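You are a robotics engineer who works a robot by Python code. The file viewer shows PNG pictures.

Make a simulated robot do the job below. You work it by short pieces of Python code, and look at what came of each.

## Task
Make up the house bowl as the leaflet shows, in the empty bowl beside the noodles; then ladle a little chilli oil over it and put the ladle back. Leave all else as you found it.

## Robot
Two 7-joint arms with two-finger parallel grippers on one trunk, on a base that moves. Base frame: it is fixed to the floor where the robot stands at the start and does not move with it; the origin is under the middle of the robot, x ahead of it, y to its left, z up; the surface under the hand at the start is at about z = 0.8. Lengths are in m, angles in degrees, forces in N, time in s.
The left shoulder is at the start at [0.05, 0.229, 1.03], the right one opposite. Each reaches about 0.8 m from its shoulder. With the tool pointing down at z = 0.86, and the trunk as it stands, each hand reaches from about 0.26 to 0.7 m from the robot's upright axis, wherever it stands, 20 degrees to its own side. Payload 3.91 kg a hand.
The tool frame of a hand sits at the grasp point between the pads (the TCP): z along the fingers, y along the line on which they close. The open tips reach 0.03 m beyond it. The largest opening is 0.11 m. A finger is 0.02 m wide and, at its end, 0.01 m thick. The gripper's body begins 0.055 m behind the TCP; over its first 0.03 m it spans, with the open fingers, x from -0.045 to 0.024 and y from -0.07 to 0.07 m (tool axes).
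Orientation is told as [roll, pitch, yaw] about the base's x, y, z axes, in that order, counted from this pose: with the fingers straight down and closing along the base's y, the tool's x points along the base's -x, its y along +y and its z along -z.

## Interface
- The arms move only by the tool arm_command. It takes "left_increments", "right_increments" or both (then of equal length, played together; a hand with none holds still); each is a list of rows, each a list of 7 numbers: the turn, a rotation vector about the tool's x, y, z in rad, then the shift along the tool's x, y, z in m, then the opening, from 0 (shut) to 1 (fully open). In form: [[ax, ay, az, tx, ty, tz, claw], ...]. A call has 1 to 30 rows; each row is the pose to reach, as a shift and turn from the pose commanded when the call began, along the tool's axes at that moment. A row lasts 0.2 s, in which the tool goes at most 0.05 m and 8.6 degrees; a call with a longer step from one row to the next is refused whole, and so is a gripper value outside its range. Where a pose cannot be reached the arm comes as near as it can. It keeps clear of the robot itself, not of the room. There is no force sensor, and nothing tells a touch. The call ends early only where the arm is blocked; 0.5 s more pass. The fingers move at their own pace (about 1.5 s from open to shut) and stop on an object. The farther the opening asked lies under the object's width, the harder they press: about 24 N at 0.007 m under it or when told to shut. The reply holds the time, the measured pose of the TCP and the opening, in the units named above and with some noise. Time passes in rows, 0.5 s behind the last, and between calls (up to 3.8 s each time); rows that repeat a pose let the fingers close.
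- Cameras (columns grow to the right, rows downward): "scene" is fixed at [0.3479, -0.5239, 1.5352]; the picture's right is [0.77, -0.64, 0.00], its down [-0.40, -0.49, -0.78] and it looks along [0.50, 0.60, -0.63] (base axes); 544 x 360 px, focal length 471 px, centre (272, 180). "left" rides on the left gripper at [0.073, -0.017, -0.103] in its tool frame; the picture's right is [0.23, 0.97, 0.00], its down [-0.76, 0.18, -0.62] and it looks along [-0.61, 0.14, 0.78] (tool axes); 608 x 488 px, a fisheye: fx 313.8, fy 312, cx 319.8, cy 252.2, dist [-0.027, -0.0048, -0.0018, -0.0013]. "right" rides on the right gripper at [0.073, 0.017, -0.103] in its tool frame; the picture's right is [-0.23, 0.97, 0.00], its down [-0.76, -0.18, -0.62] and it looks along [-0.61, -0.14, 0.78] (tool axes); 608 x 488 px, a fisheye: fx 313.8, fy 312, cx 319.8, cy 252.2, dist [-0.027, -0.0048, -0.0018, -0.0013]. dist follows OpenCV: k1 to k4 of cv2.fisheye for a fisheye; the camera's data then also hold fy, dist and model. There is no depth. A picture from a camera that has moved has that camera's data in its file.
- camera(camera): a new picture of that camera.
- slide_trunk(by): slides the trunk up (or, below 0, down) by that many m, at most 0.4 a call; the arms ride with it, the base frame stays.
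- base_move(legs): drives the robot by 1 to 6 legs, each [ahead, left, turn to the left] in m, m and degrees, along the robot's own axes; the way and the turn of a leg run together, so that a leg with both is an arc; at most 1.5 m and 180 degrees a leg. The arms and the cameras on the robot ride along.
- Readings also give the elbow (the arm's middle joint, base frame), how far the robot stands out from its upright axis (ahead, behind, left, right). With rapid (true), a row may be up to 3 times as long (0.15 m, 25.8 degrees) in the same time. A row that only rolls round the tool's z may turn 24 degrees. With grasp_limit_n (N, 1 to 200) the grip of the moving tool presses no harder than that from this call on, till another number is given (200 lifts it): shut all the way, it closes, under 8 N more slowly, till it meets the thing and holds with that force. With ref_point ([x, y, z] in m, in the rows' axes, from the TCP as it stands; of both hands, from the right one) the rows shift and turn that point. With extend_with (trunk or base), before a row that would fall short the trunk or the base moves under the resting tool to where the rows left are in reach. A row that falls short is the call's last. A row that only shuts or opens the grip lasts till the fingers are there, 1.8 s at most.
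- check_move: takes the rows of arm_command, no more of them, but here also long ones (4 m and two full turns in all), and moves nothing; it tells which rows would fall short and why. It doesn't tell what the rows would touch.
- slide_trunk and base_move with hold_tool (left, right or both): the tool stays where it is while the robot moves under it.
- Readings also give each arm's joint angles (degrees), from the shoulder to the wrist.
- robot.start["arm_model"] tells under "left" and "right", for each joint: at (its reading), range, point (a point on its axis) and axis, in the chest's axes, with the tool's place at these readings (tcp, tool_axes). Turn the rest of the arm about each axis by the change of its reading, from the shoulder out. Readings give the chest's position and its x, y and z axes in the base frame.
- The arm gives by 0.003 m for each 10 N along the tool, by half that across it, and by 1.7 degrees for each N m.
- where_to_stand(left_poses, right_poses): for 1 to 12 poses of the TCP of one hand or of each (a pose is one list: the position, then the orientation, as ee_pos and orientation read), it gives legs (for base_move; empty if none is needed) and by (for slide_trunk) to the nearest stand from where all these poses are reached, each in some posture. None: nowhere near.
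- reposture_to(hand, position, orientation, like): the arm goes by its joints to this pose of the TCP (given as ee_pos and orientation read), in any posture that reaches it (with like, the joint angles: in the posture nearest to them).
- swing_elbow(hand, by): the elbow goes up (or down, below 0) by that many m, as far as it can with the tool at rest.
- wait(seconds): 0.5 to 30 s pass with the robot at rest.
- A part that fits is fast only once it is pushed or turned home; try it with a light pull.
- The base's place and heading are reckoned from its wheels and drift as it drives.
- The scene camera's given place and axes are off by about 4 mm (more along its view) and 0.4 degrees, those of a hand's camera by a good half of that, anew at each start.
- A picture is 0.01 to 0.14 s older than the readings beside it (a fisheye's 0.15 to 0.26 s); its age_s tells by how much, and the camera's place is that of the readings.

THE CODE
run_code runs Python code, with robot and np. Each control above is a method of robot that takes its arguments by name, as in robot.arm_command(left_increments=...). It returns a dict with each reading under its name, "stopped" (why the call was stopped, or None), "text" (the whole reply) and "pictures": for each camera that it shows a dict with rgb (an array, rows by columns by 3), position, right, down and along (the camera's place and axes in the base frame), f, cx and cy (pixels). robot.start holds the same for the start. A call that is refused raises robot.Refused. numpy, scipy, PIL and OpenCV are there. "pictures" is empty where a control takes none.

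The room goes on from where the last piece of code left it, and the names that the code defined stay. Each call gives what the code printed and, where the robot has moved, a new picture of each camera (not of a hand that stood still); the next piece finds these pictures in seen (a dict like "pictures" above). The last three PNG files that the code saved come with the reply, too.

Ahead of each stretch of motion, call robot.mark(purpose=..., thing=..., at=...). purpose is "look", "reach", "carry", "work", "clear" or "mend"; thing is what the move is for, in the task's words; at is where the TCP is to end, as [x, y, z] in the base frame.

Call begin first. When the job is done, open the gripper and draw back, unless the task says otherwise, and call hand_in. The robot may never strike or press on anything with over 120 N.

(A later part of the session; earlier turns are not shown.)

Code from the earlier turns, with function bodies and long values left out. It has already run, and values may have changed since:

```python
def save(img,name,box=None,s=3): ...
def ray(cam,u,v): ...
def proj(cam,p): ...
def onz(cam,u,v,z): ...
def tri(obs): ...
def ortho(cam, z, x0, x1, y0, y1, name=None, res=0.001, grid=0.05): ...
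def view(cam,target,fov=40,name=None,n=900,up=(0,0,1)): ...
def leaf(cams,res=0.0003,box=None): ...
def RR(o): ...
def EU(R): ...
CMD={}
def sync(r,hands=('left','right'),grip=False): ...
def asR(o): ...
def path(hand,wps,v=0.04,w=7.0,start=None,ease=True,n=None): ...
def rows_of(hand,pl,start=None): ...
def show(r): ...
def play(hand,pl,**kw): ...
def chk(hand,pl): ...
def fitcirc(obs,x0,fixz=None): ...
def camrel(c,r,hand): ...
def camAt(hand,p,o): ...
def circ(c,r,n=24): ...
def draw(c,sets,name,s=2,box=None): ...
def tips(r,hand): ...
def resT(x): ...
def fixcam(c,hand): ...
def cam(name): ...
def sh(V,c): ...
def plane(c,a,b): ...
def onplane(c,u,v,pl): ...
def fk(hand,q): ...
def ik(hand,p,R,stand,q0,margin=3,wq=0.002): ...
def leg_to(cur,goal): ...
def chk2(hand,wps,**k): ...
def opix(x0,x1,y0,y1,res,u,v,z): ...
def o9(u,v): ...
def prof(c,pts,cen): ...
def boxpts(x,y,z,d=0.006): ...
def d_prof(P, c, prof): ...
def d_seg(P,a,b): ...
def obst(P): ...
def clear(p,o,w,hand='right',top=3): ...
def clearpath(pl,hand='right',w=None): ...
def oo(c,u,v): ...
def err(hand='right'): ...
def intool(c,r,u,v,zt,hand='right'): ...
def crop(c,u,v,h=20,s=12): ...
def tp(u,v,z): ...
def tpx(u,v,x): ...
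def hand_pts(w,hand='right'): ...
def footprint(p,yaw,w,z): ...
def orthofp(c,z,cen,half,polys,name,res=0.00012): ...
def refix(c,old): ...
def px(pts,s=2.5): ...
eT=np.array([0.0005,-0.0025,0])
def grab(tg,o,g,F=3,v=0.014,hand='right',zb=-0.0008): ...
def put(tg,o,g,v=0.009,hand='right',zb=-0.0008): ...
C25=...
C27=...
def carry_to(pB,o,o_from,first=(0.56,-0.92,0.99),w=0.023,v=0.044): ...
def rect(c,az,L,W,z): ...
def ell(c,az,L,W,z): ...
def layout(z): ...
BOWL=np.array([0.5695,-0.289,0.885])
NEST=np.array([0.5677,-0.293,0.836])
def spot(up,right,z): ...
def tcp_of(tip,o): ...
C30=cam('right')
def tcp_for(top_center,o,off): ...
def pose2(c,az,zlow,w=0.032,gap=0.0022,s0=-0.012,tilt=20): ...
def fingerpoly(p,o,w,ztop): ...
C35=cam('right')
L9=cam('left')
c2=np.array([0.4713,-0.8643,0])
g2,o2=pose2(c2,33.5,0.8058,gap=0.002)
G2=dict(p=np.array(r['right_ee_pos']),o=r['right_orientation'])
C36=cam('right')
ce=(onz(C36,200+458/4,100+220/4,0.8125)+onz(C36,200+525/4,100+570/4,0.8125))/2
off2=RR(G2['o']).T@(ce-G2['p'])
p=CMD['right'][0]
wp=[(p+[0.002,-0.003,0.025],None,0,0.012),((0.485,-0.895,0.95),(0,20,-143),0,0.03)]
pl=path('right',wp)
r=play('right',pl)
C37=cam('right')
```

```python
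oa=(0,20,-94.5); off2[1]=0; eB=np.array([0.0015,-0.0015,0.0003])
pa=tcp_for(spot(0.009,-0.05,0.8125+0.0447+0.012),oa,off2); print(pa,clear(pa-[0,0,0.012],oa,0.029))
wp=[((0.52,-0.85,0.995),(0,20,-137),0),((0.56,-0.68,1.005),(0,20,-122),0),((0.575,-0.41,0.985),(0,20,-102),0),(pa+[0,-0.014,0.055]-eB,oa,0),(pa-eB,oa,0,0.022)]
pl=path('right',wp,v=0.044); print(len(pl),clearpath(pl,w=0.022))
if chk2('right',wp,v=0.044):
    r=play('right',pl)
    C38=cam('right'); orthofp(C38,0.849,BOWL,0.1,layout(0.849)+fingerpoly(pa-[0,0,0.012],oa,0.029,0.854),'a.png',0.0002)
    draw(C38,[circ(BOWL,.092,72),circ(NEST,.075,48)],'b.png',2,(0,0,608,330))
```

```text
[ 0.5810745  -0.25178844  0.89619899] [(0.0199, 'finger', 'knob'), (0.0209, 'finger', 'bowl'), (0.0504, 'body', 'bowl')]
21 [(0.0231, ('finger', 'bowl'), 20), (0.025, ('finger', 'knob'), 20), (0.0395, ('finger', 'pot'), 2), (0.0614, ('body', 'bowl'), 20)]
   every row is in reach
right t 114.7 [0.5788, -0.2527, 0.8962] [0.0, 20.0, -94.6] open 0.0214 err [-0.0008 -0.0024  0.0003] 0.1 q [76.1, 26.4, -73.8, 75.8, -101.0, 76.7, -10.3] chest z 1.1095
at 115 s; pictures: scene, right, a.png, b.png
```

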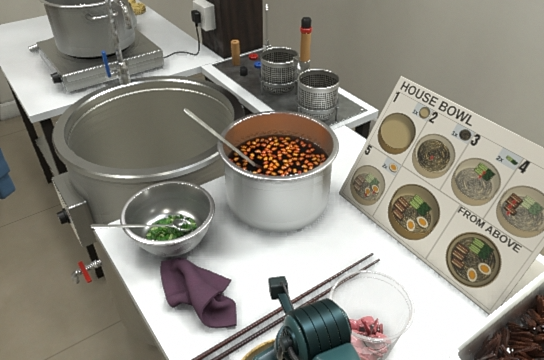

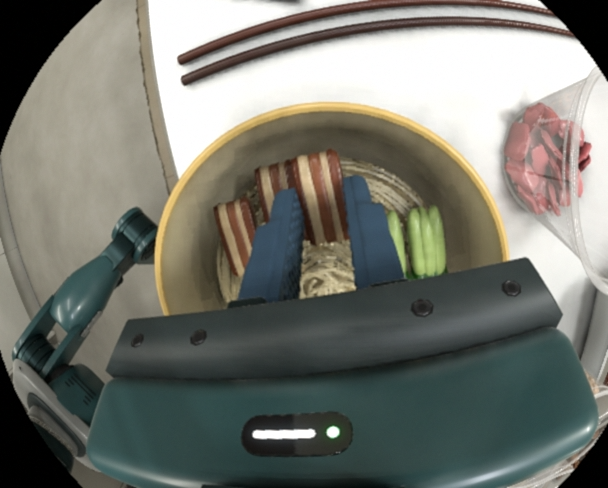

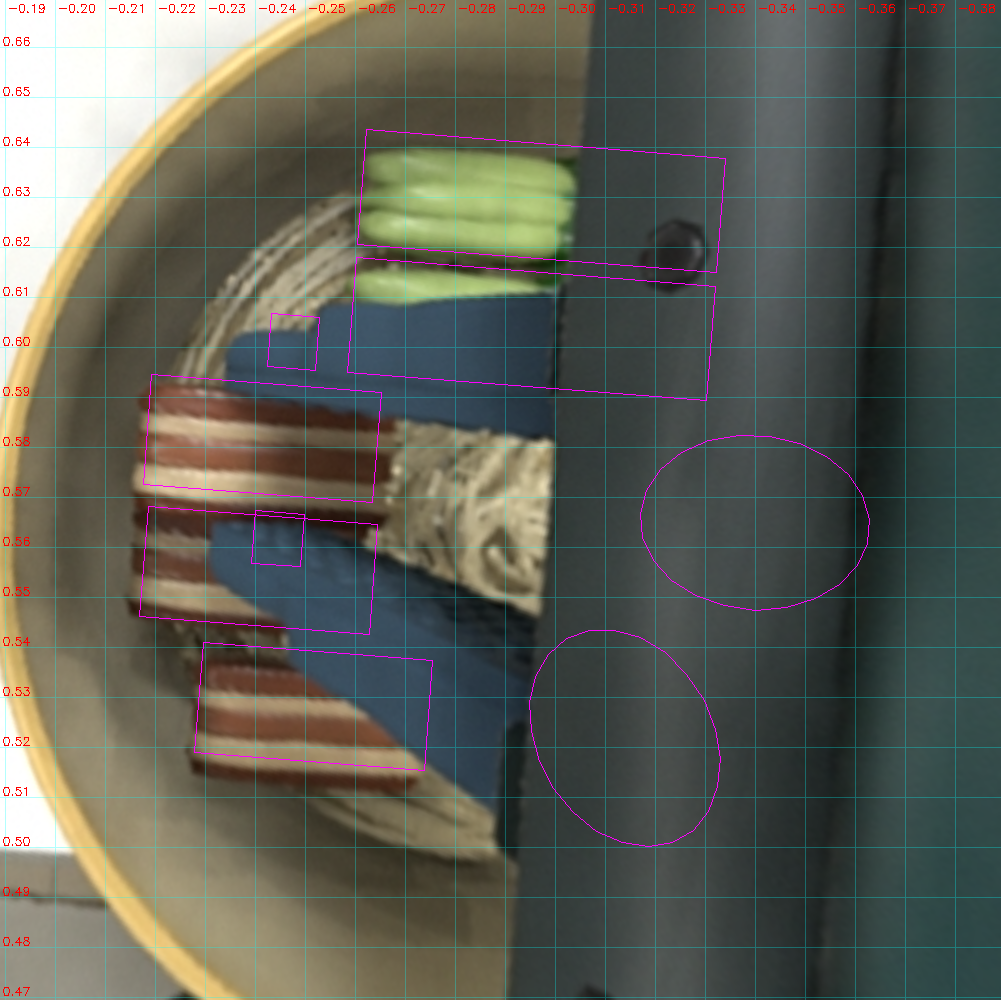

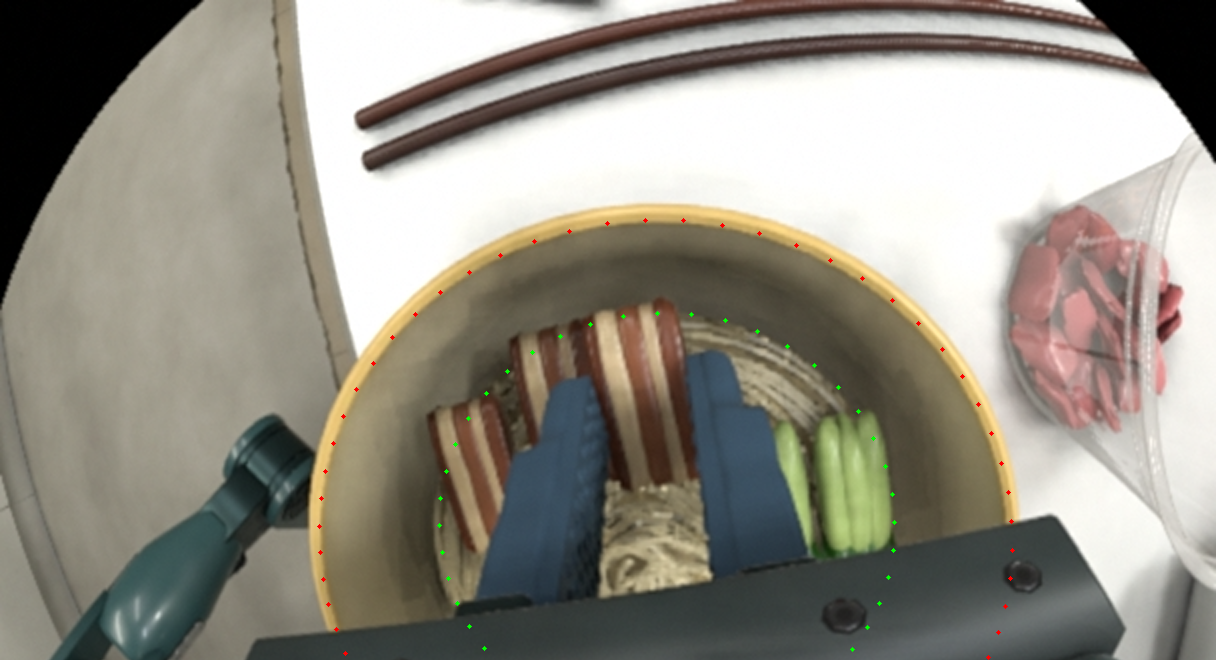

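```python
r=put(np.array([0.5803,-0.2512,0.8857]),oa,0.26,v=0.007,zb=-0.0003)
C39=cam('right'); orthofp(C39,0.849,BOWL,0.1,layout(0.849),'a.png',0.0002)
orthofp(C30,0.82,(0.571,-0.897),0.05,[],'b.png',0.0001)
view(C25,(0.571,-0.897,0.81),25,'c.png',900);
```

```text
right t 115.8 [0.5819, -0.25, 0.8848] [-0.1, 20.0, -94.6] open 0.0286 err [ 0.0008 -0.0012 -0.0003] 0.1 q [75.3, 25.8, -74.2, 74.4, -101.4, 75.5, -11.2] chest z 1.1095
at 116 s; pictures: scene, right, a.png, b.png, c.png
```

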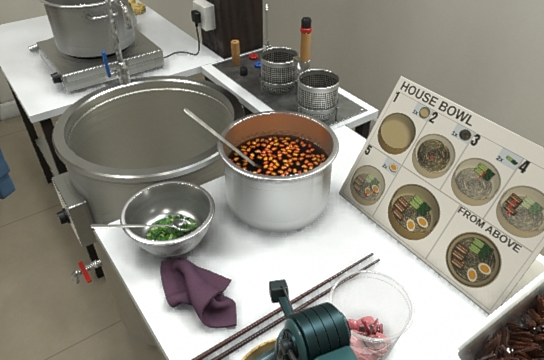

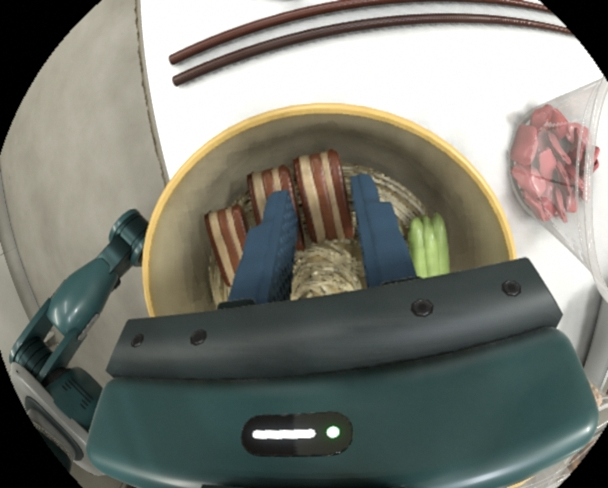

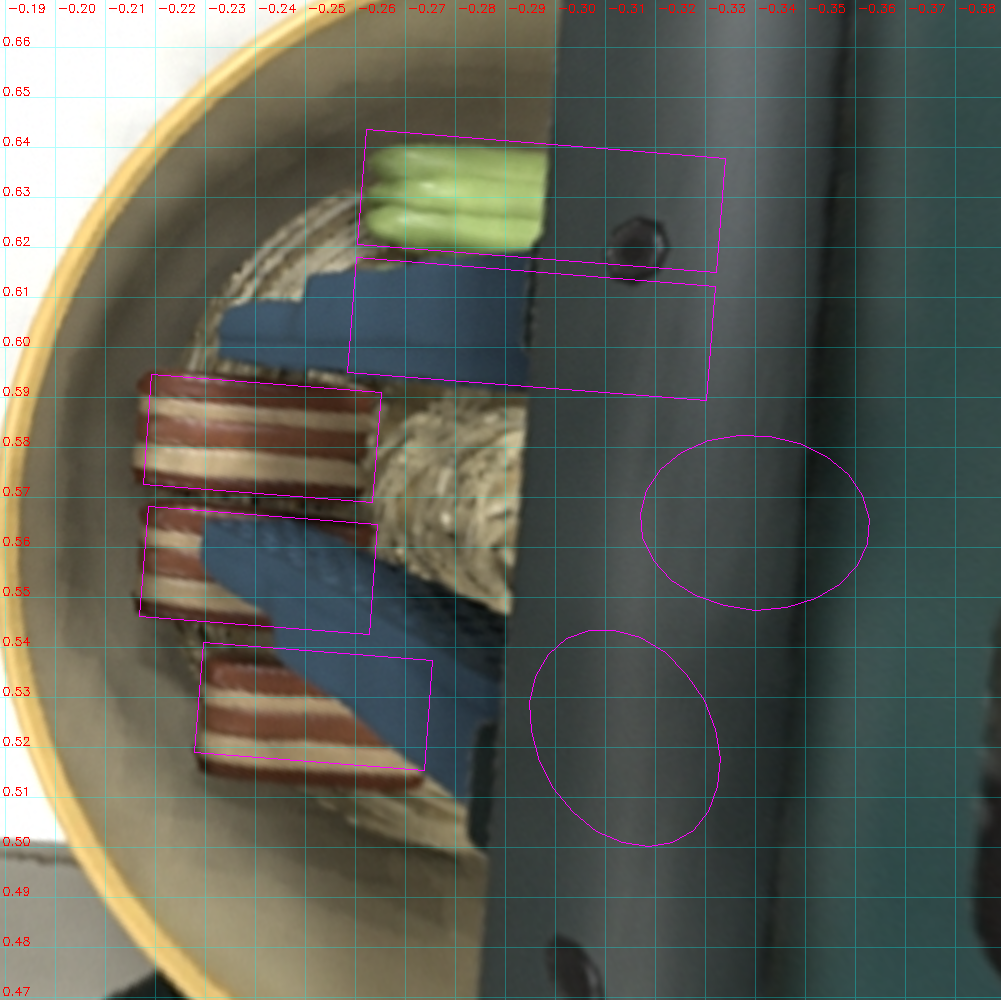

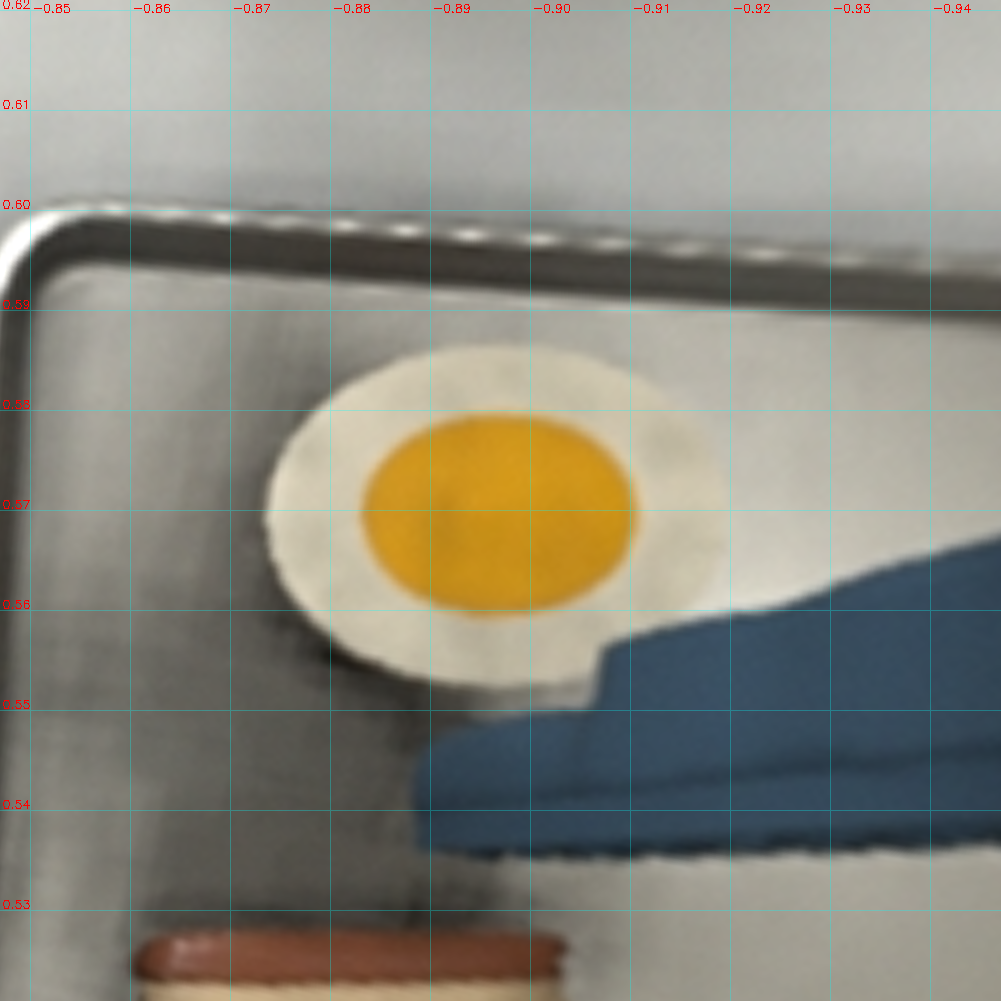

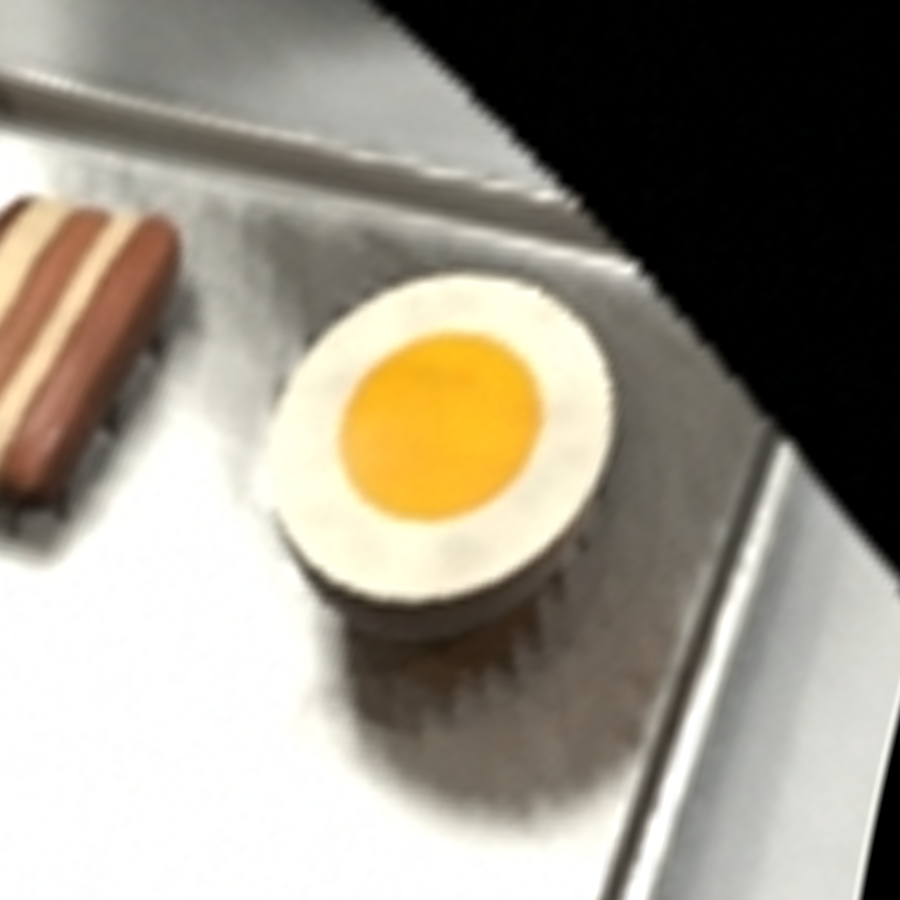

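```python
oe=(0,5,-90); te=np.array([0.5695,-0.899,0.813]); ge=tcp_of(te,oe); print(ge,clear(ge,oe,0.046,top=4))
p=CMD['right'][0]
wp=[(p+[0,-0.002,0.015],None,0.26,0.012),(p+[0,-0.012,0.055],None,0.26,0.03),((0.58,-0.41,0.985),(0,16,-94),0.34),((0.58,-0.70,1.005),(0,10,-92),0.42),((0.572,-0.885,0.975),oe,0.42),(ge+[0,-0.006,0.075]-eT,oe,0.42,0.035),(ge+[0,-0.001,0.025]-eT,oe,0.42,0.03)]
pl=path('right',wp,v=0.046,w=7.8); print(len(pl),clearpath(pl))
if chk2('right',wp+[(ge,oe,0.42)],v=0.046,w=7.8):
    robot.mark(purpose='reach',thing='first egg half',at=list(map(float,ge)))
    r=play('right',pl); print(r['right_elbow'])
    C40=cam('right'); orthofp(C40,0.82,te,0.05,footprint(te,-90,0.046,0.82),'a.png',0.0001)
    L10=cam('left'); view(L10,(0.58,-0.29,0.85),24,'b.png',900)
```

```text
[ 0.5695     -0.90178898  0.84487823] [(0.0147, 'cam', 'pot'), (0.022, 'body', 'cup1'), (0.039, 'finger', 'cup1'), (0.0547, 'body', 'cup0')]
24 [(0.019, ('finger', 'bowl'), 0), (0.0235, ('finger', 'knob'), 0), (0.0302, ('body', 'cup1'), 23), (0.0363, ('finger', 'pot'), 17)]
   every row is in reach
right t 121.0 [0.5698, -0.9017, 0.8701] [-0.1, 5.0, -90.1] open 0.0463 err [ 0.0008 -0.0014  0.0002] 0.1 q [64.0, 103.8, -82.1, 80.3, -75.6, 73.7, -87.4] chest z 1.1125
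[0.2833, -0.9205, 1.14]
at 121 s; pictures: scene, right, a.png, b.png
```

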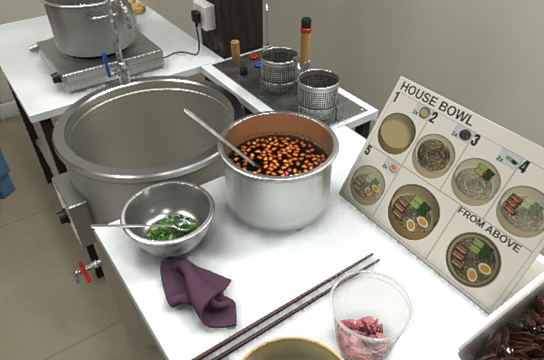

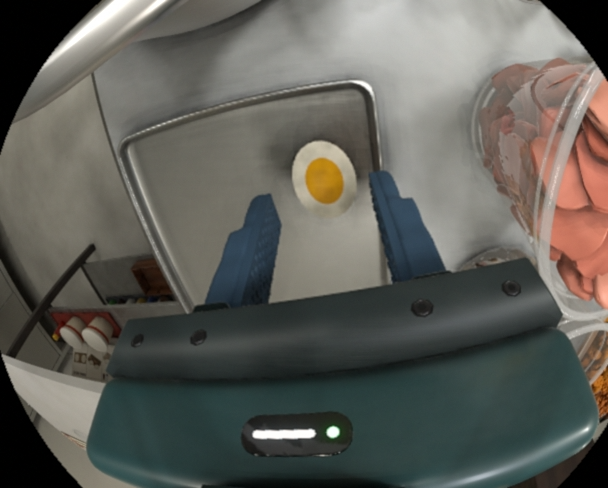

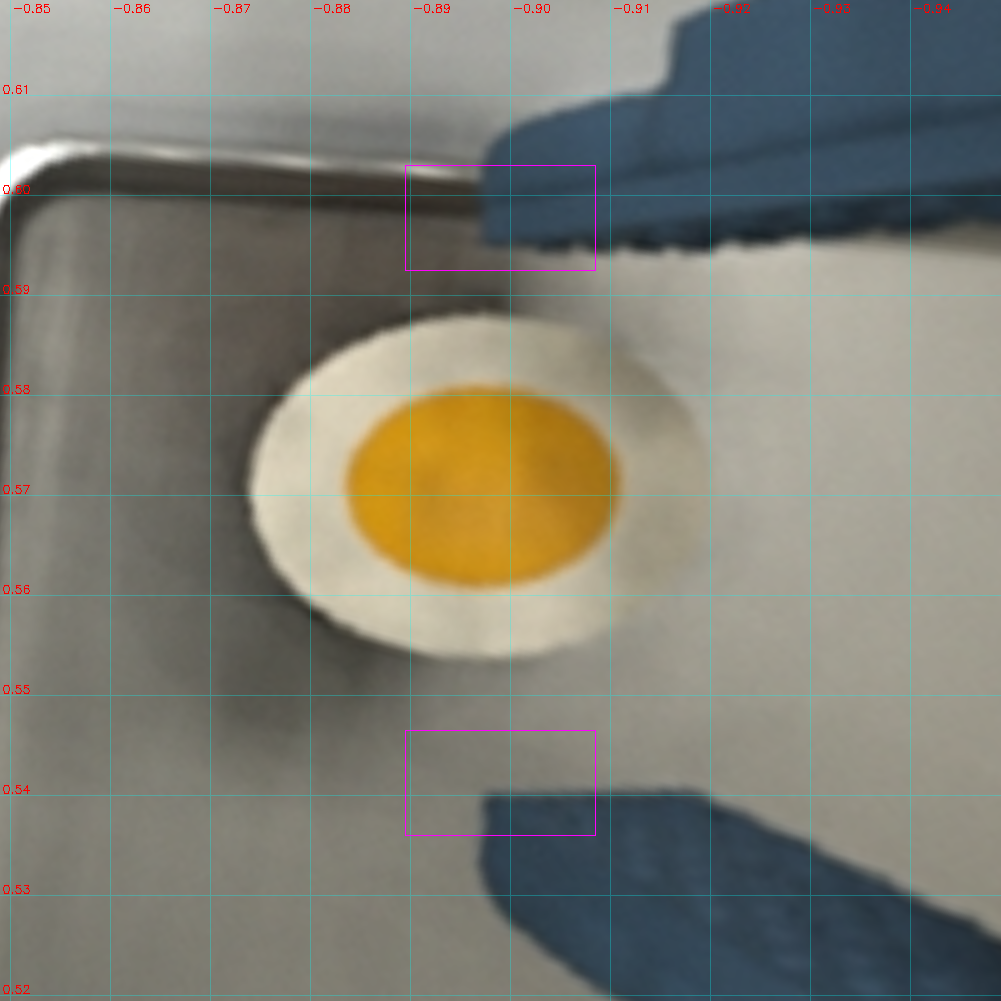

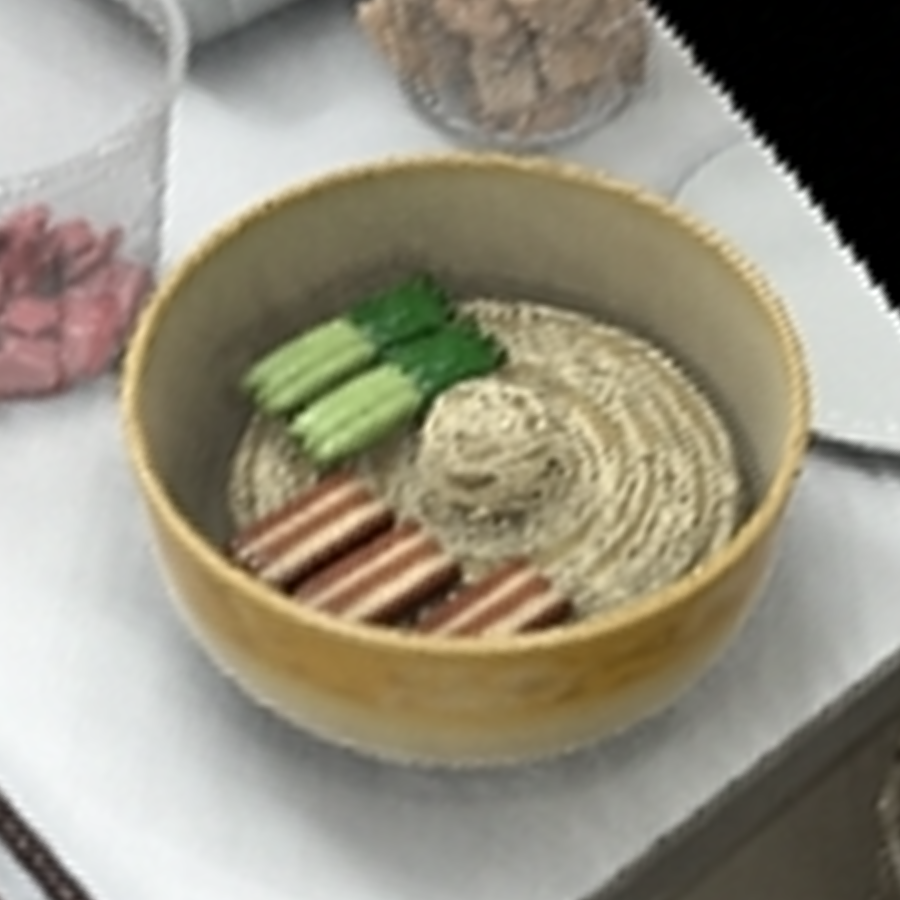

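```python
te=np.array([0.5703,-0.8973,0.8115]); ge=tcp_of(te,oe)
r=grab(ge,oe,0.385,v=0.011,zb=-0.0003)
GE=dict(p=np.array(r['right_ee_pos']),o=r['right_orientation'])
C41=cam('right'); save(C41['rgb'],'a.png',(200,100,440,300),4)
if r['right_opening']>0.025:
    p=CMD['right'][0]
    robot.mark(purpose='carry',thing='first egg half',at=[0.565,-0.343,0.882])
    wp=[(p+[0,-0.001,0.03],None,0,0.014),((0.57,-0.897,0.95),None,0,0.03)]
    r=play('right',path('right',wp))
    C42=cam('right'); save(C42['rgb'],'b.png',(200,100,440,300),4)
```

```text
right t 123.6 [0.5713, -0.901, 0.8423] [-0.1, 5.0, -90.2] open 0.0338 err [ 0.0018 -0.0023 -0.0006] 0.2 q [62.3, 102.2, -85.4, 79.3, -74.3, 68.8, -88.0] chest z 1.1125
right t 125.2 [0.5704, -0.8987, 0.9508] [-0.1, 5.0, -90.2] open 0.0338 err [ 0.0004 -0.0017  0.0008] 0.2 q [64.2, 106.2, -68.5, 81.7, -77.6, 87.3, -85.0] chest z 1.1125
at 125 s; pictures: scene, right, a.png, b.png
```

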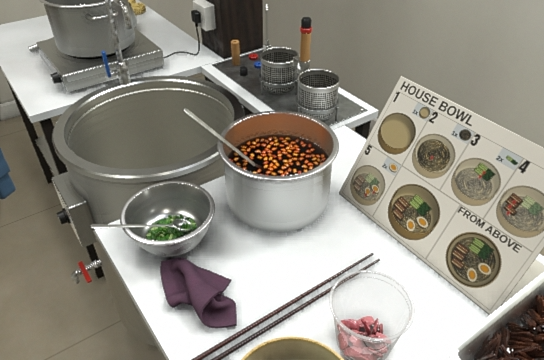

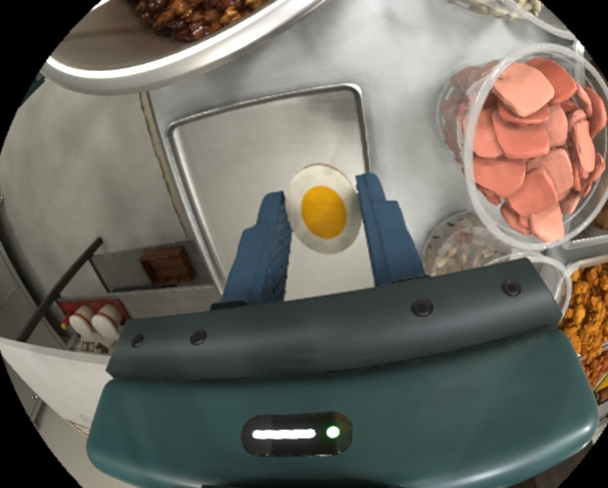

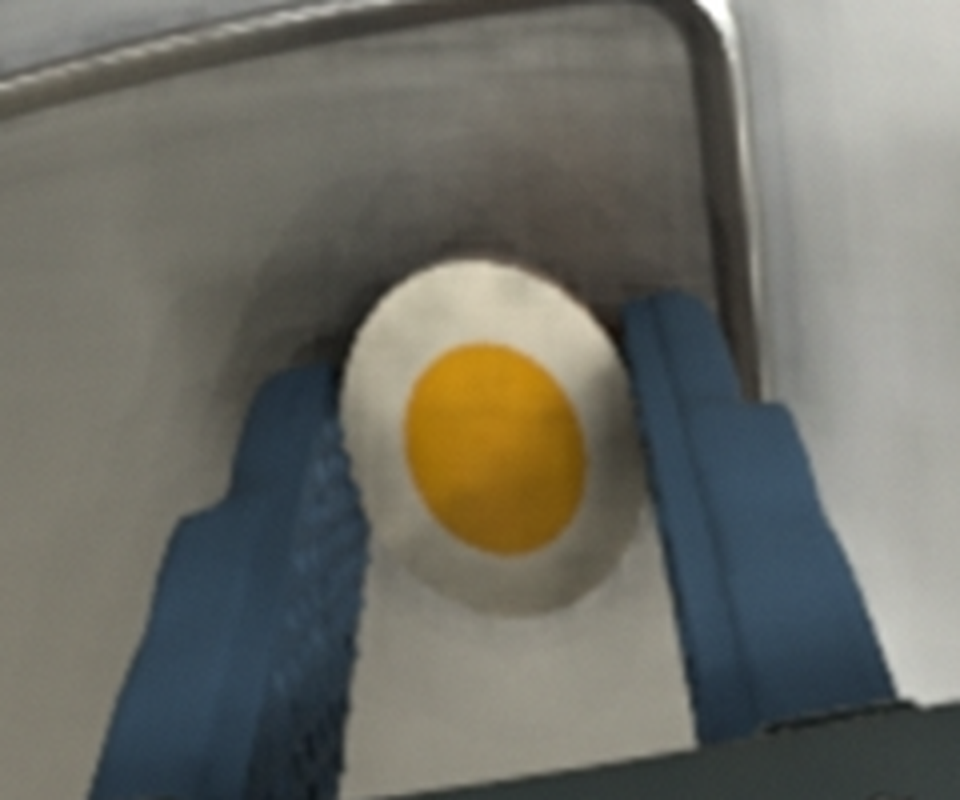

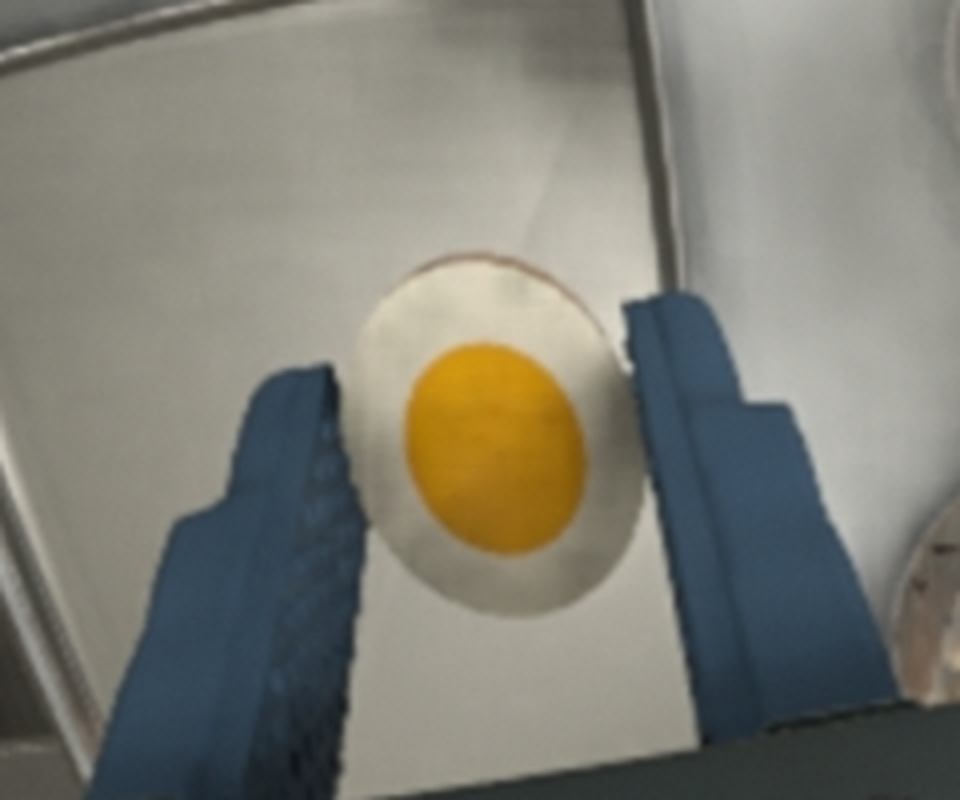

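```python
ce=onz(C41,200+496/4,100+449/4,0.82); offe=RR(GE['o']).T@(ce-GE['p']); print(ce,offe); offe[1]=0
oE1=(0,5,-94.5); eB=np.array([0.001,-0.0018,0.0003])
pE=tcp_for(spot(0.0,0.0505,0.82+0.0375+0.018),oE1,offe); print(pE,clear(pE-[0,0,0.018],oE1,0.042))
wp=[((0.572,-0.85,1.0),(0,5,-91),0),((0.575,-0.70,1.012),(0,5,-92),0),((0.57,-0.46,0.99),(0,5,-94),0),(pE+[0,-0.012,0.055]-eB,oE1,0),(pE-eB,oE1,0,0.022)]
pl=path('right',wp,v=0.042); print(len(pl),clearpath(pl,w=0.034))
if chk2('right',wp,v=0.042):
    r=play('right',pl)
    C43=cam('right'); orthofp(C43,0.853,BOWL,0.1,layout(0.853)+footprint(pE+RR(oE1)@[0,0,0.032],-94.5,0.042,0.853),'a.png',0.0002)
    draw(C43,[circ(BOWL,.092,72),circ(NEST,.075,48)],'b.png',2,(0,0,608,330))
```

```text
[ 0.5709516  -0.89934395  0.82      ] [-0.00029504 -0.00031515  0.02235995]
[ 0.56490798 -0.3424941   0.89780058] [(0.0158, 'finger', 'bowl'), (0.0209, 'finger', 'knob'), (0.0475, 'body', 'bowl')]
18 [(0.0208, ('finger', 'knob'), 17), (0.0216, ('finger', 'bowl'), 17), (0.048, ('finger', 'pot'), 2), (0.0543, ('finger', 'cup1'), 0)]
   every row is in reach
right t 129.3 [0.5643, -0.3428, 0.8966] [0.3, 5.2, -94.6] open 0.0338 err [ 0.0004 -0.0021 -0.0009] 0.4 q [74.5, 34.7, -71.8, 86.9, -102.9, 93.1, -7.6] chest z 1.1124
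at 129 s; pictures: scene, right, a.png, b.png
```

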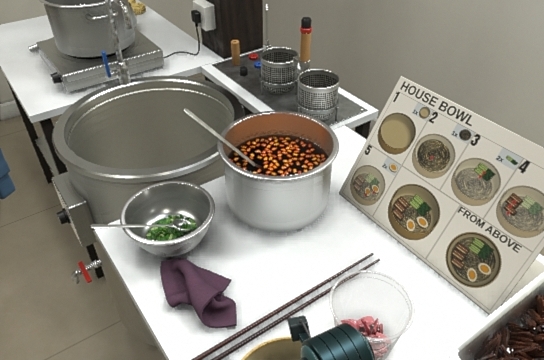

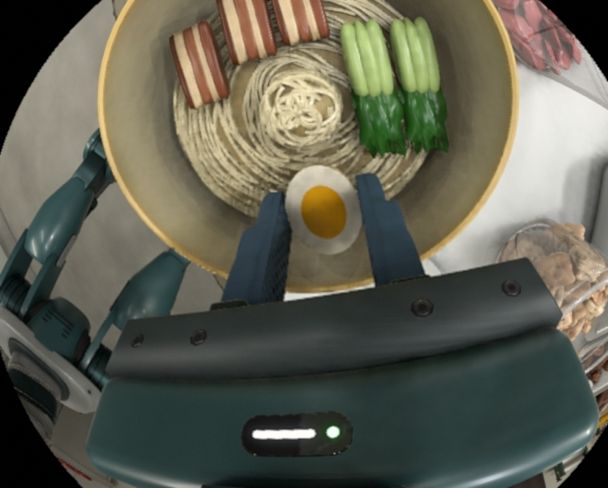

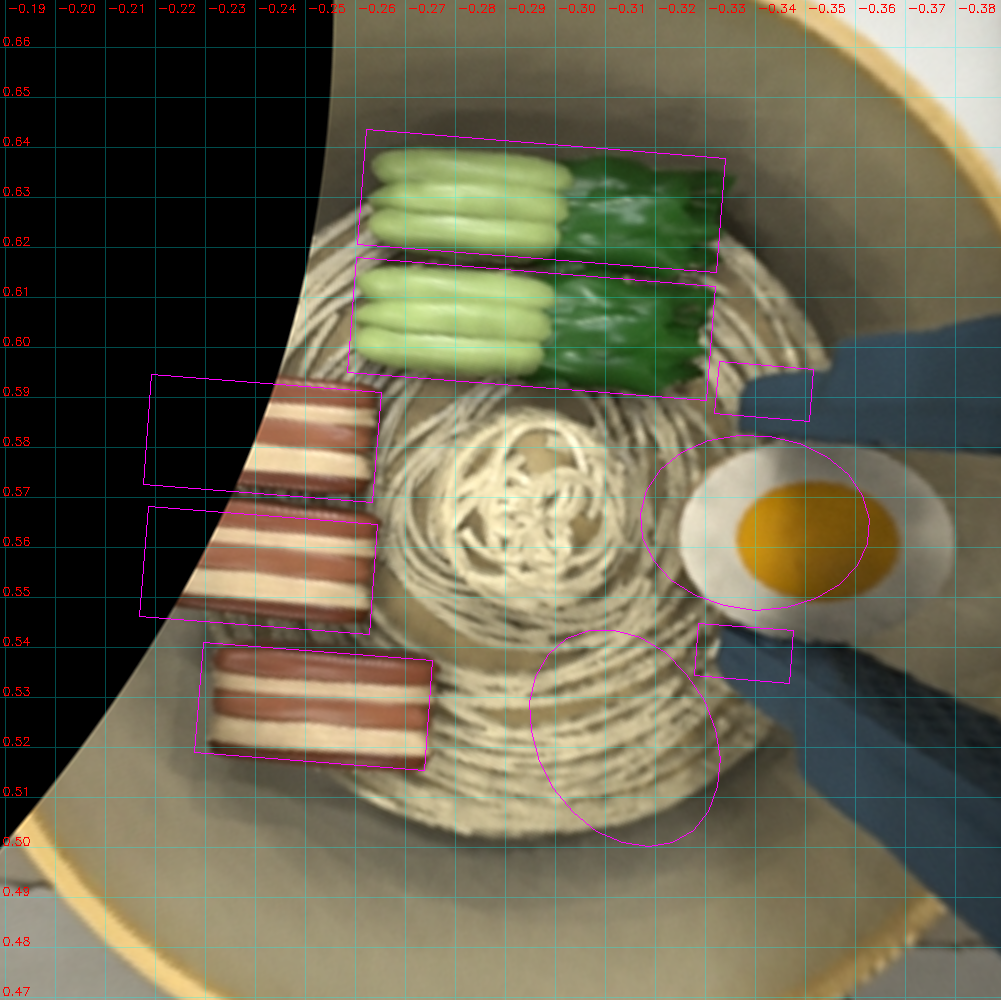

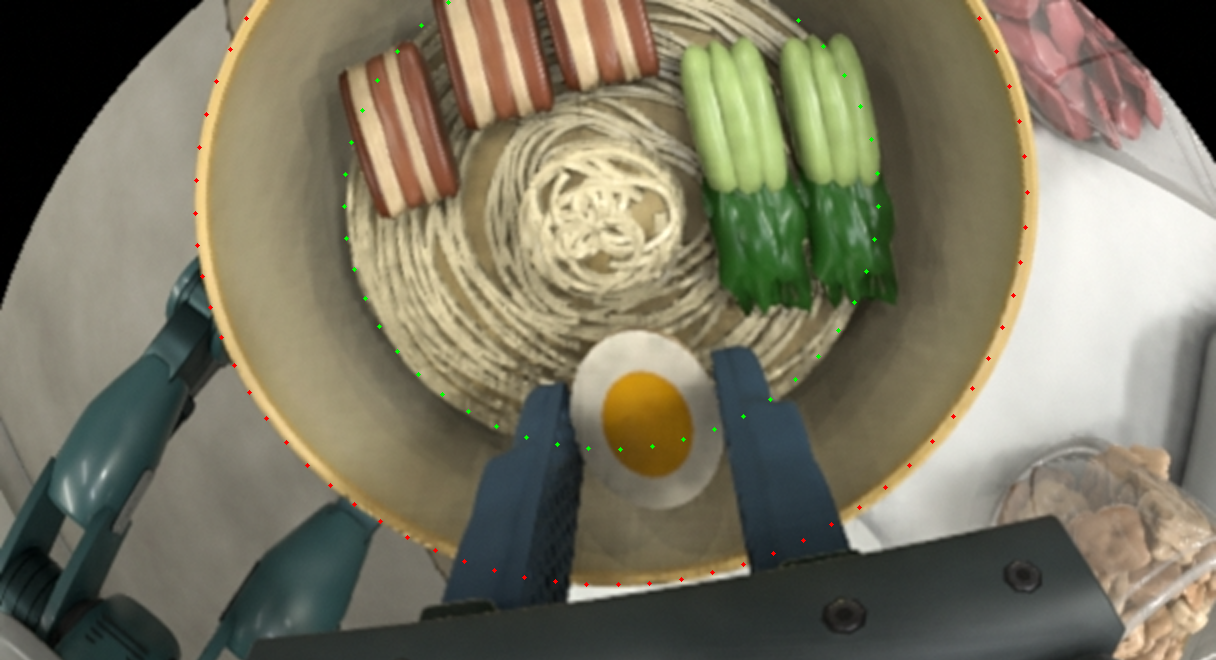

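```python
r=put(np.array([0.565,-0.3418,0.8798]),oE1,0.385,v=0.008,zb=-0.0003)
C44=cam('right'); orthofp(C44,0.857,BOWL,0.1,layout(0.857),'a.png',0.0002)
orthofp(C27,0.82,(0.535,-1.125),0.05,[],'b.png',0.0001)
```

```text
right t 130.8 [0.5656, -0.3426, 0.8811] [0.2, 5.2, -94.5] open 0.0428 err [ 0.001  -0.0029  0.0007] 0.3 q [73.1, 34.4, -72.5, 86.2, -103.9, 91.4, -8.2] chest z 1.1124
at 131 s; pictures: scene, right, a.png, b.png
```

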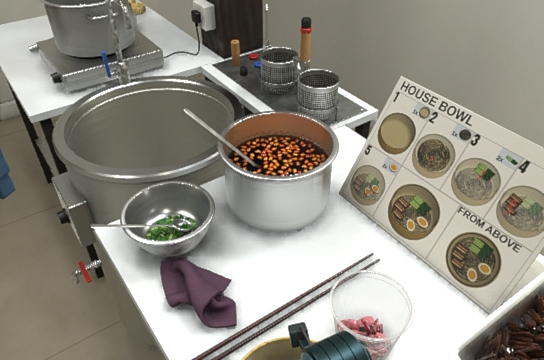

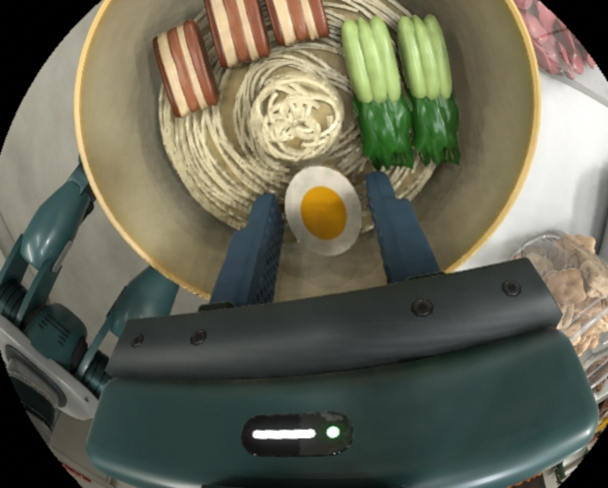

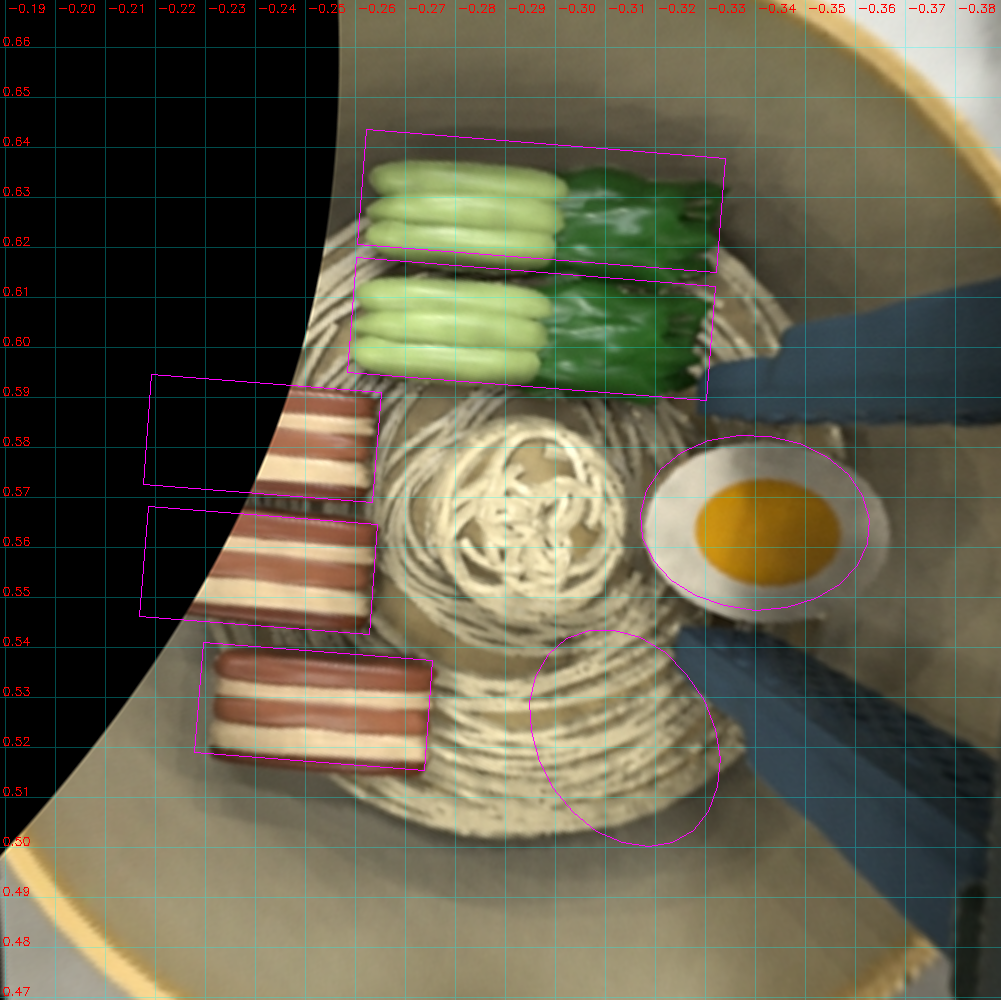

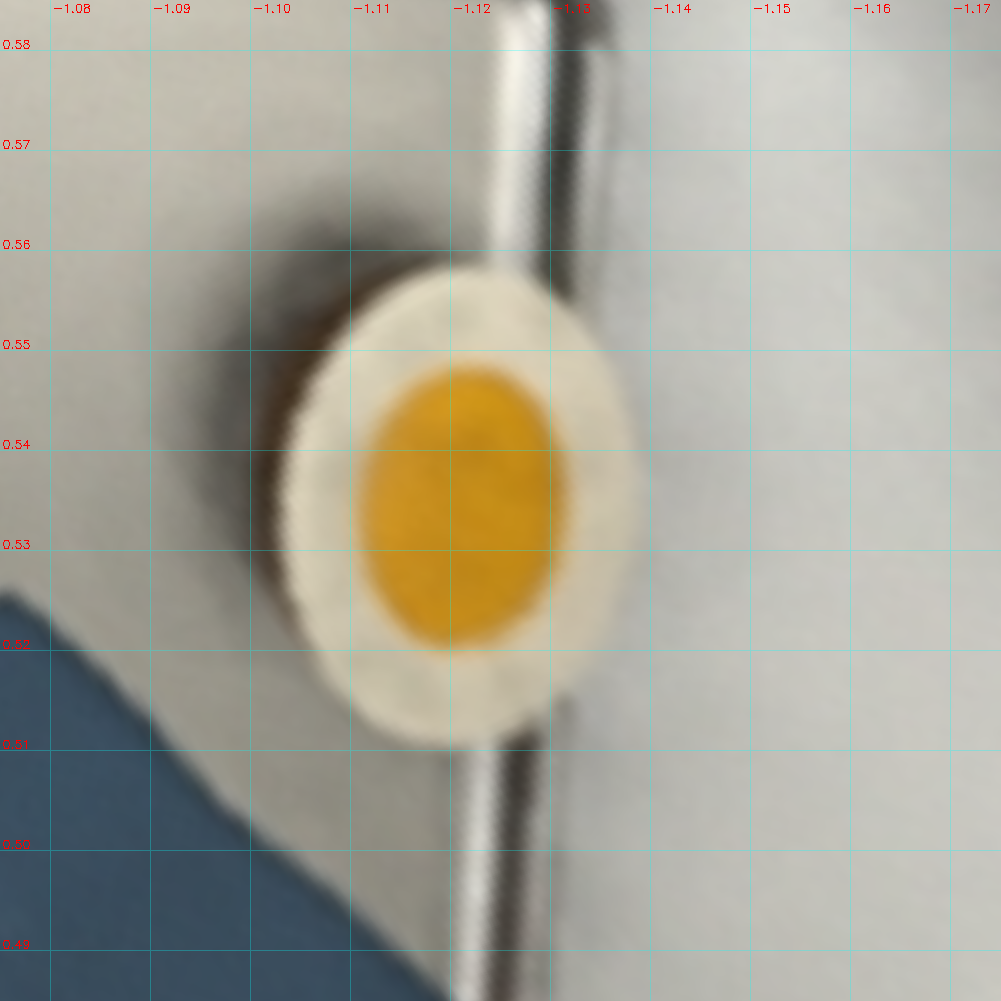

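```python
p=CMD['right'][0]
for tl_ in (8,10,12,15):
    oe2=(0,tl_,-189); te2=np.array([0.5343,-1.123,0.814]); ge2=tcp_of(te2,oe2)
    wp=[(p+[0,-0.001,0.018],None,0.385,0.012),(p+[0,-0.008,0.06],None,0.385,0.03),((0.567,-0.47,0.99),(0,6,-108),0.42),((0.57,-0.72,1.005),(0,8,-138),0.42),((0.535,-1.04,0.96),(0,tl_,-180),0.42),(ge2+[0,0.006,0.07]-eT,(0,tl_,-187),0.42,0.035),(ge2+[0,0,0.025]-eT,oe2,0.42,0.03)]
    if chk2('right',wp+[(ge2+[0.004,-0.006,0],oe2,0.42)],v=0.046,w=7.8): break
print(tl_,ge2,clear(ge2,oe2,0.046), ik('right',ge2,oe2,(0.0243,-0.45,28.5,1.1124),r['right_joint angles'])[:3])
pl=path('right',wp,v=0.046,w=7.8); print(len(pl),clearpath(pl))
```

```text
every row is in reach
8 [ 0.52990129 -1.12230331  0.84568858] [(0.0597, 'cam', 'cup2'), (0.0734, 'body', 'cup0'), (0.075, 'cam', 'cup0')] (array([  86.93699289,   99.82773849, -115.9034092 ,   34.47196713,
        -60.74793039,   67.76804815,  -32.83081318]), np.float64(3.728853284741979e-05), np.float64(0.008952556043204694))
26 [(0.018, ('finger', 'bowl'), 0), (0.019, ('finger', 'knob'), 0), (0.0401, ('finger', 'pot'), 15), (0.0497, ('body', 'bowl'), 0)]
at 131 s; pictures: scene
```

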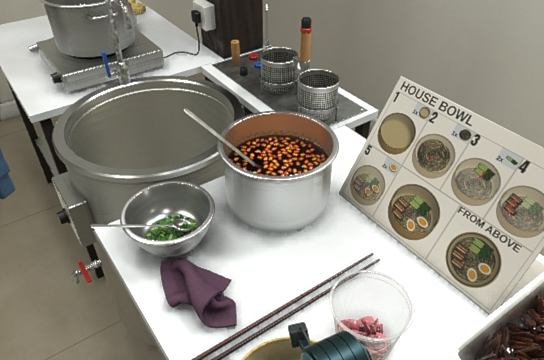

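```python
robot.mark(purpose='reach',thing='second egg half',at=list(map(float,ge2)))
r=play('right',pl); print(r['right_elbow'])
C45=cam('right'); orthofp(C45,0.82,te2,0.05,footprint(te2,-189,0.046,0.82),'a.png',0.0001)
L11=cam('left'); view(L11,(0.58,-0.29,0.85),24,'b.png',900);
```

```text
right t 136.4 [0.5309, -1.1213, 0.8719] [-0.3, 8.0, 171.0] open 0.047 err [ 0.0015 -0.0015  0.0012] 0.3 q [81.5, 101.2, -105.5, 36.3, -65.0, 70.8, -31.2] chest z 1.1165
[0.2865, -0.9173, 1.1184]
at 136 s; pictures: scene, right, a.png, b.png
```

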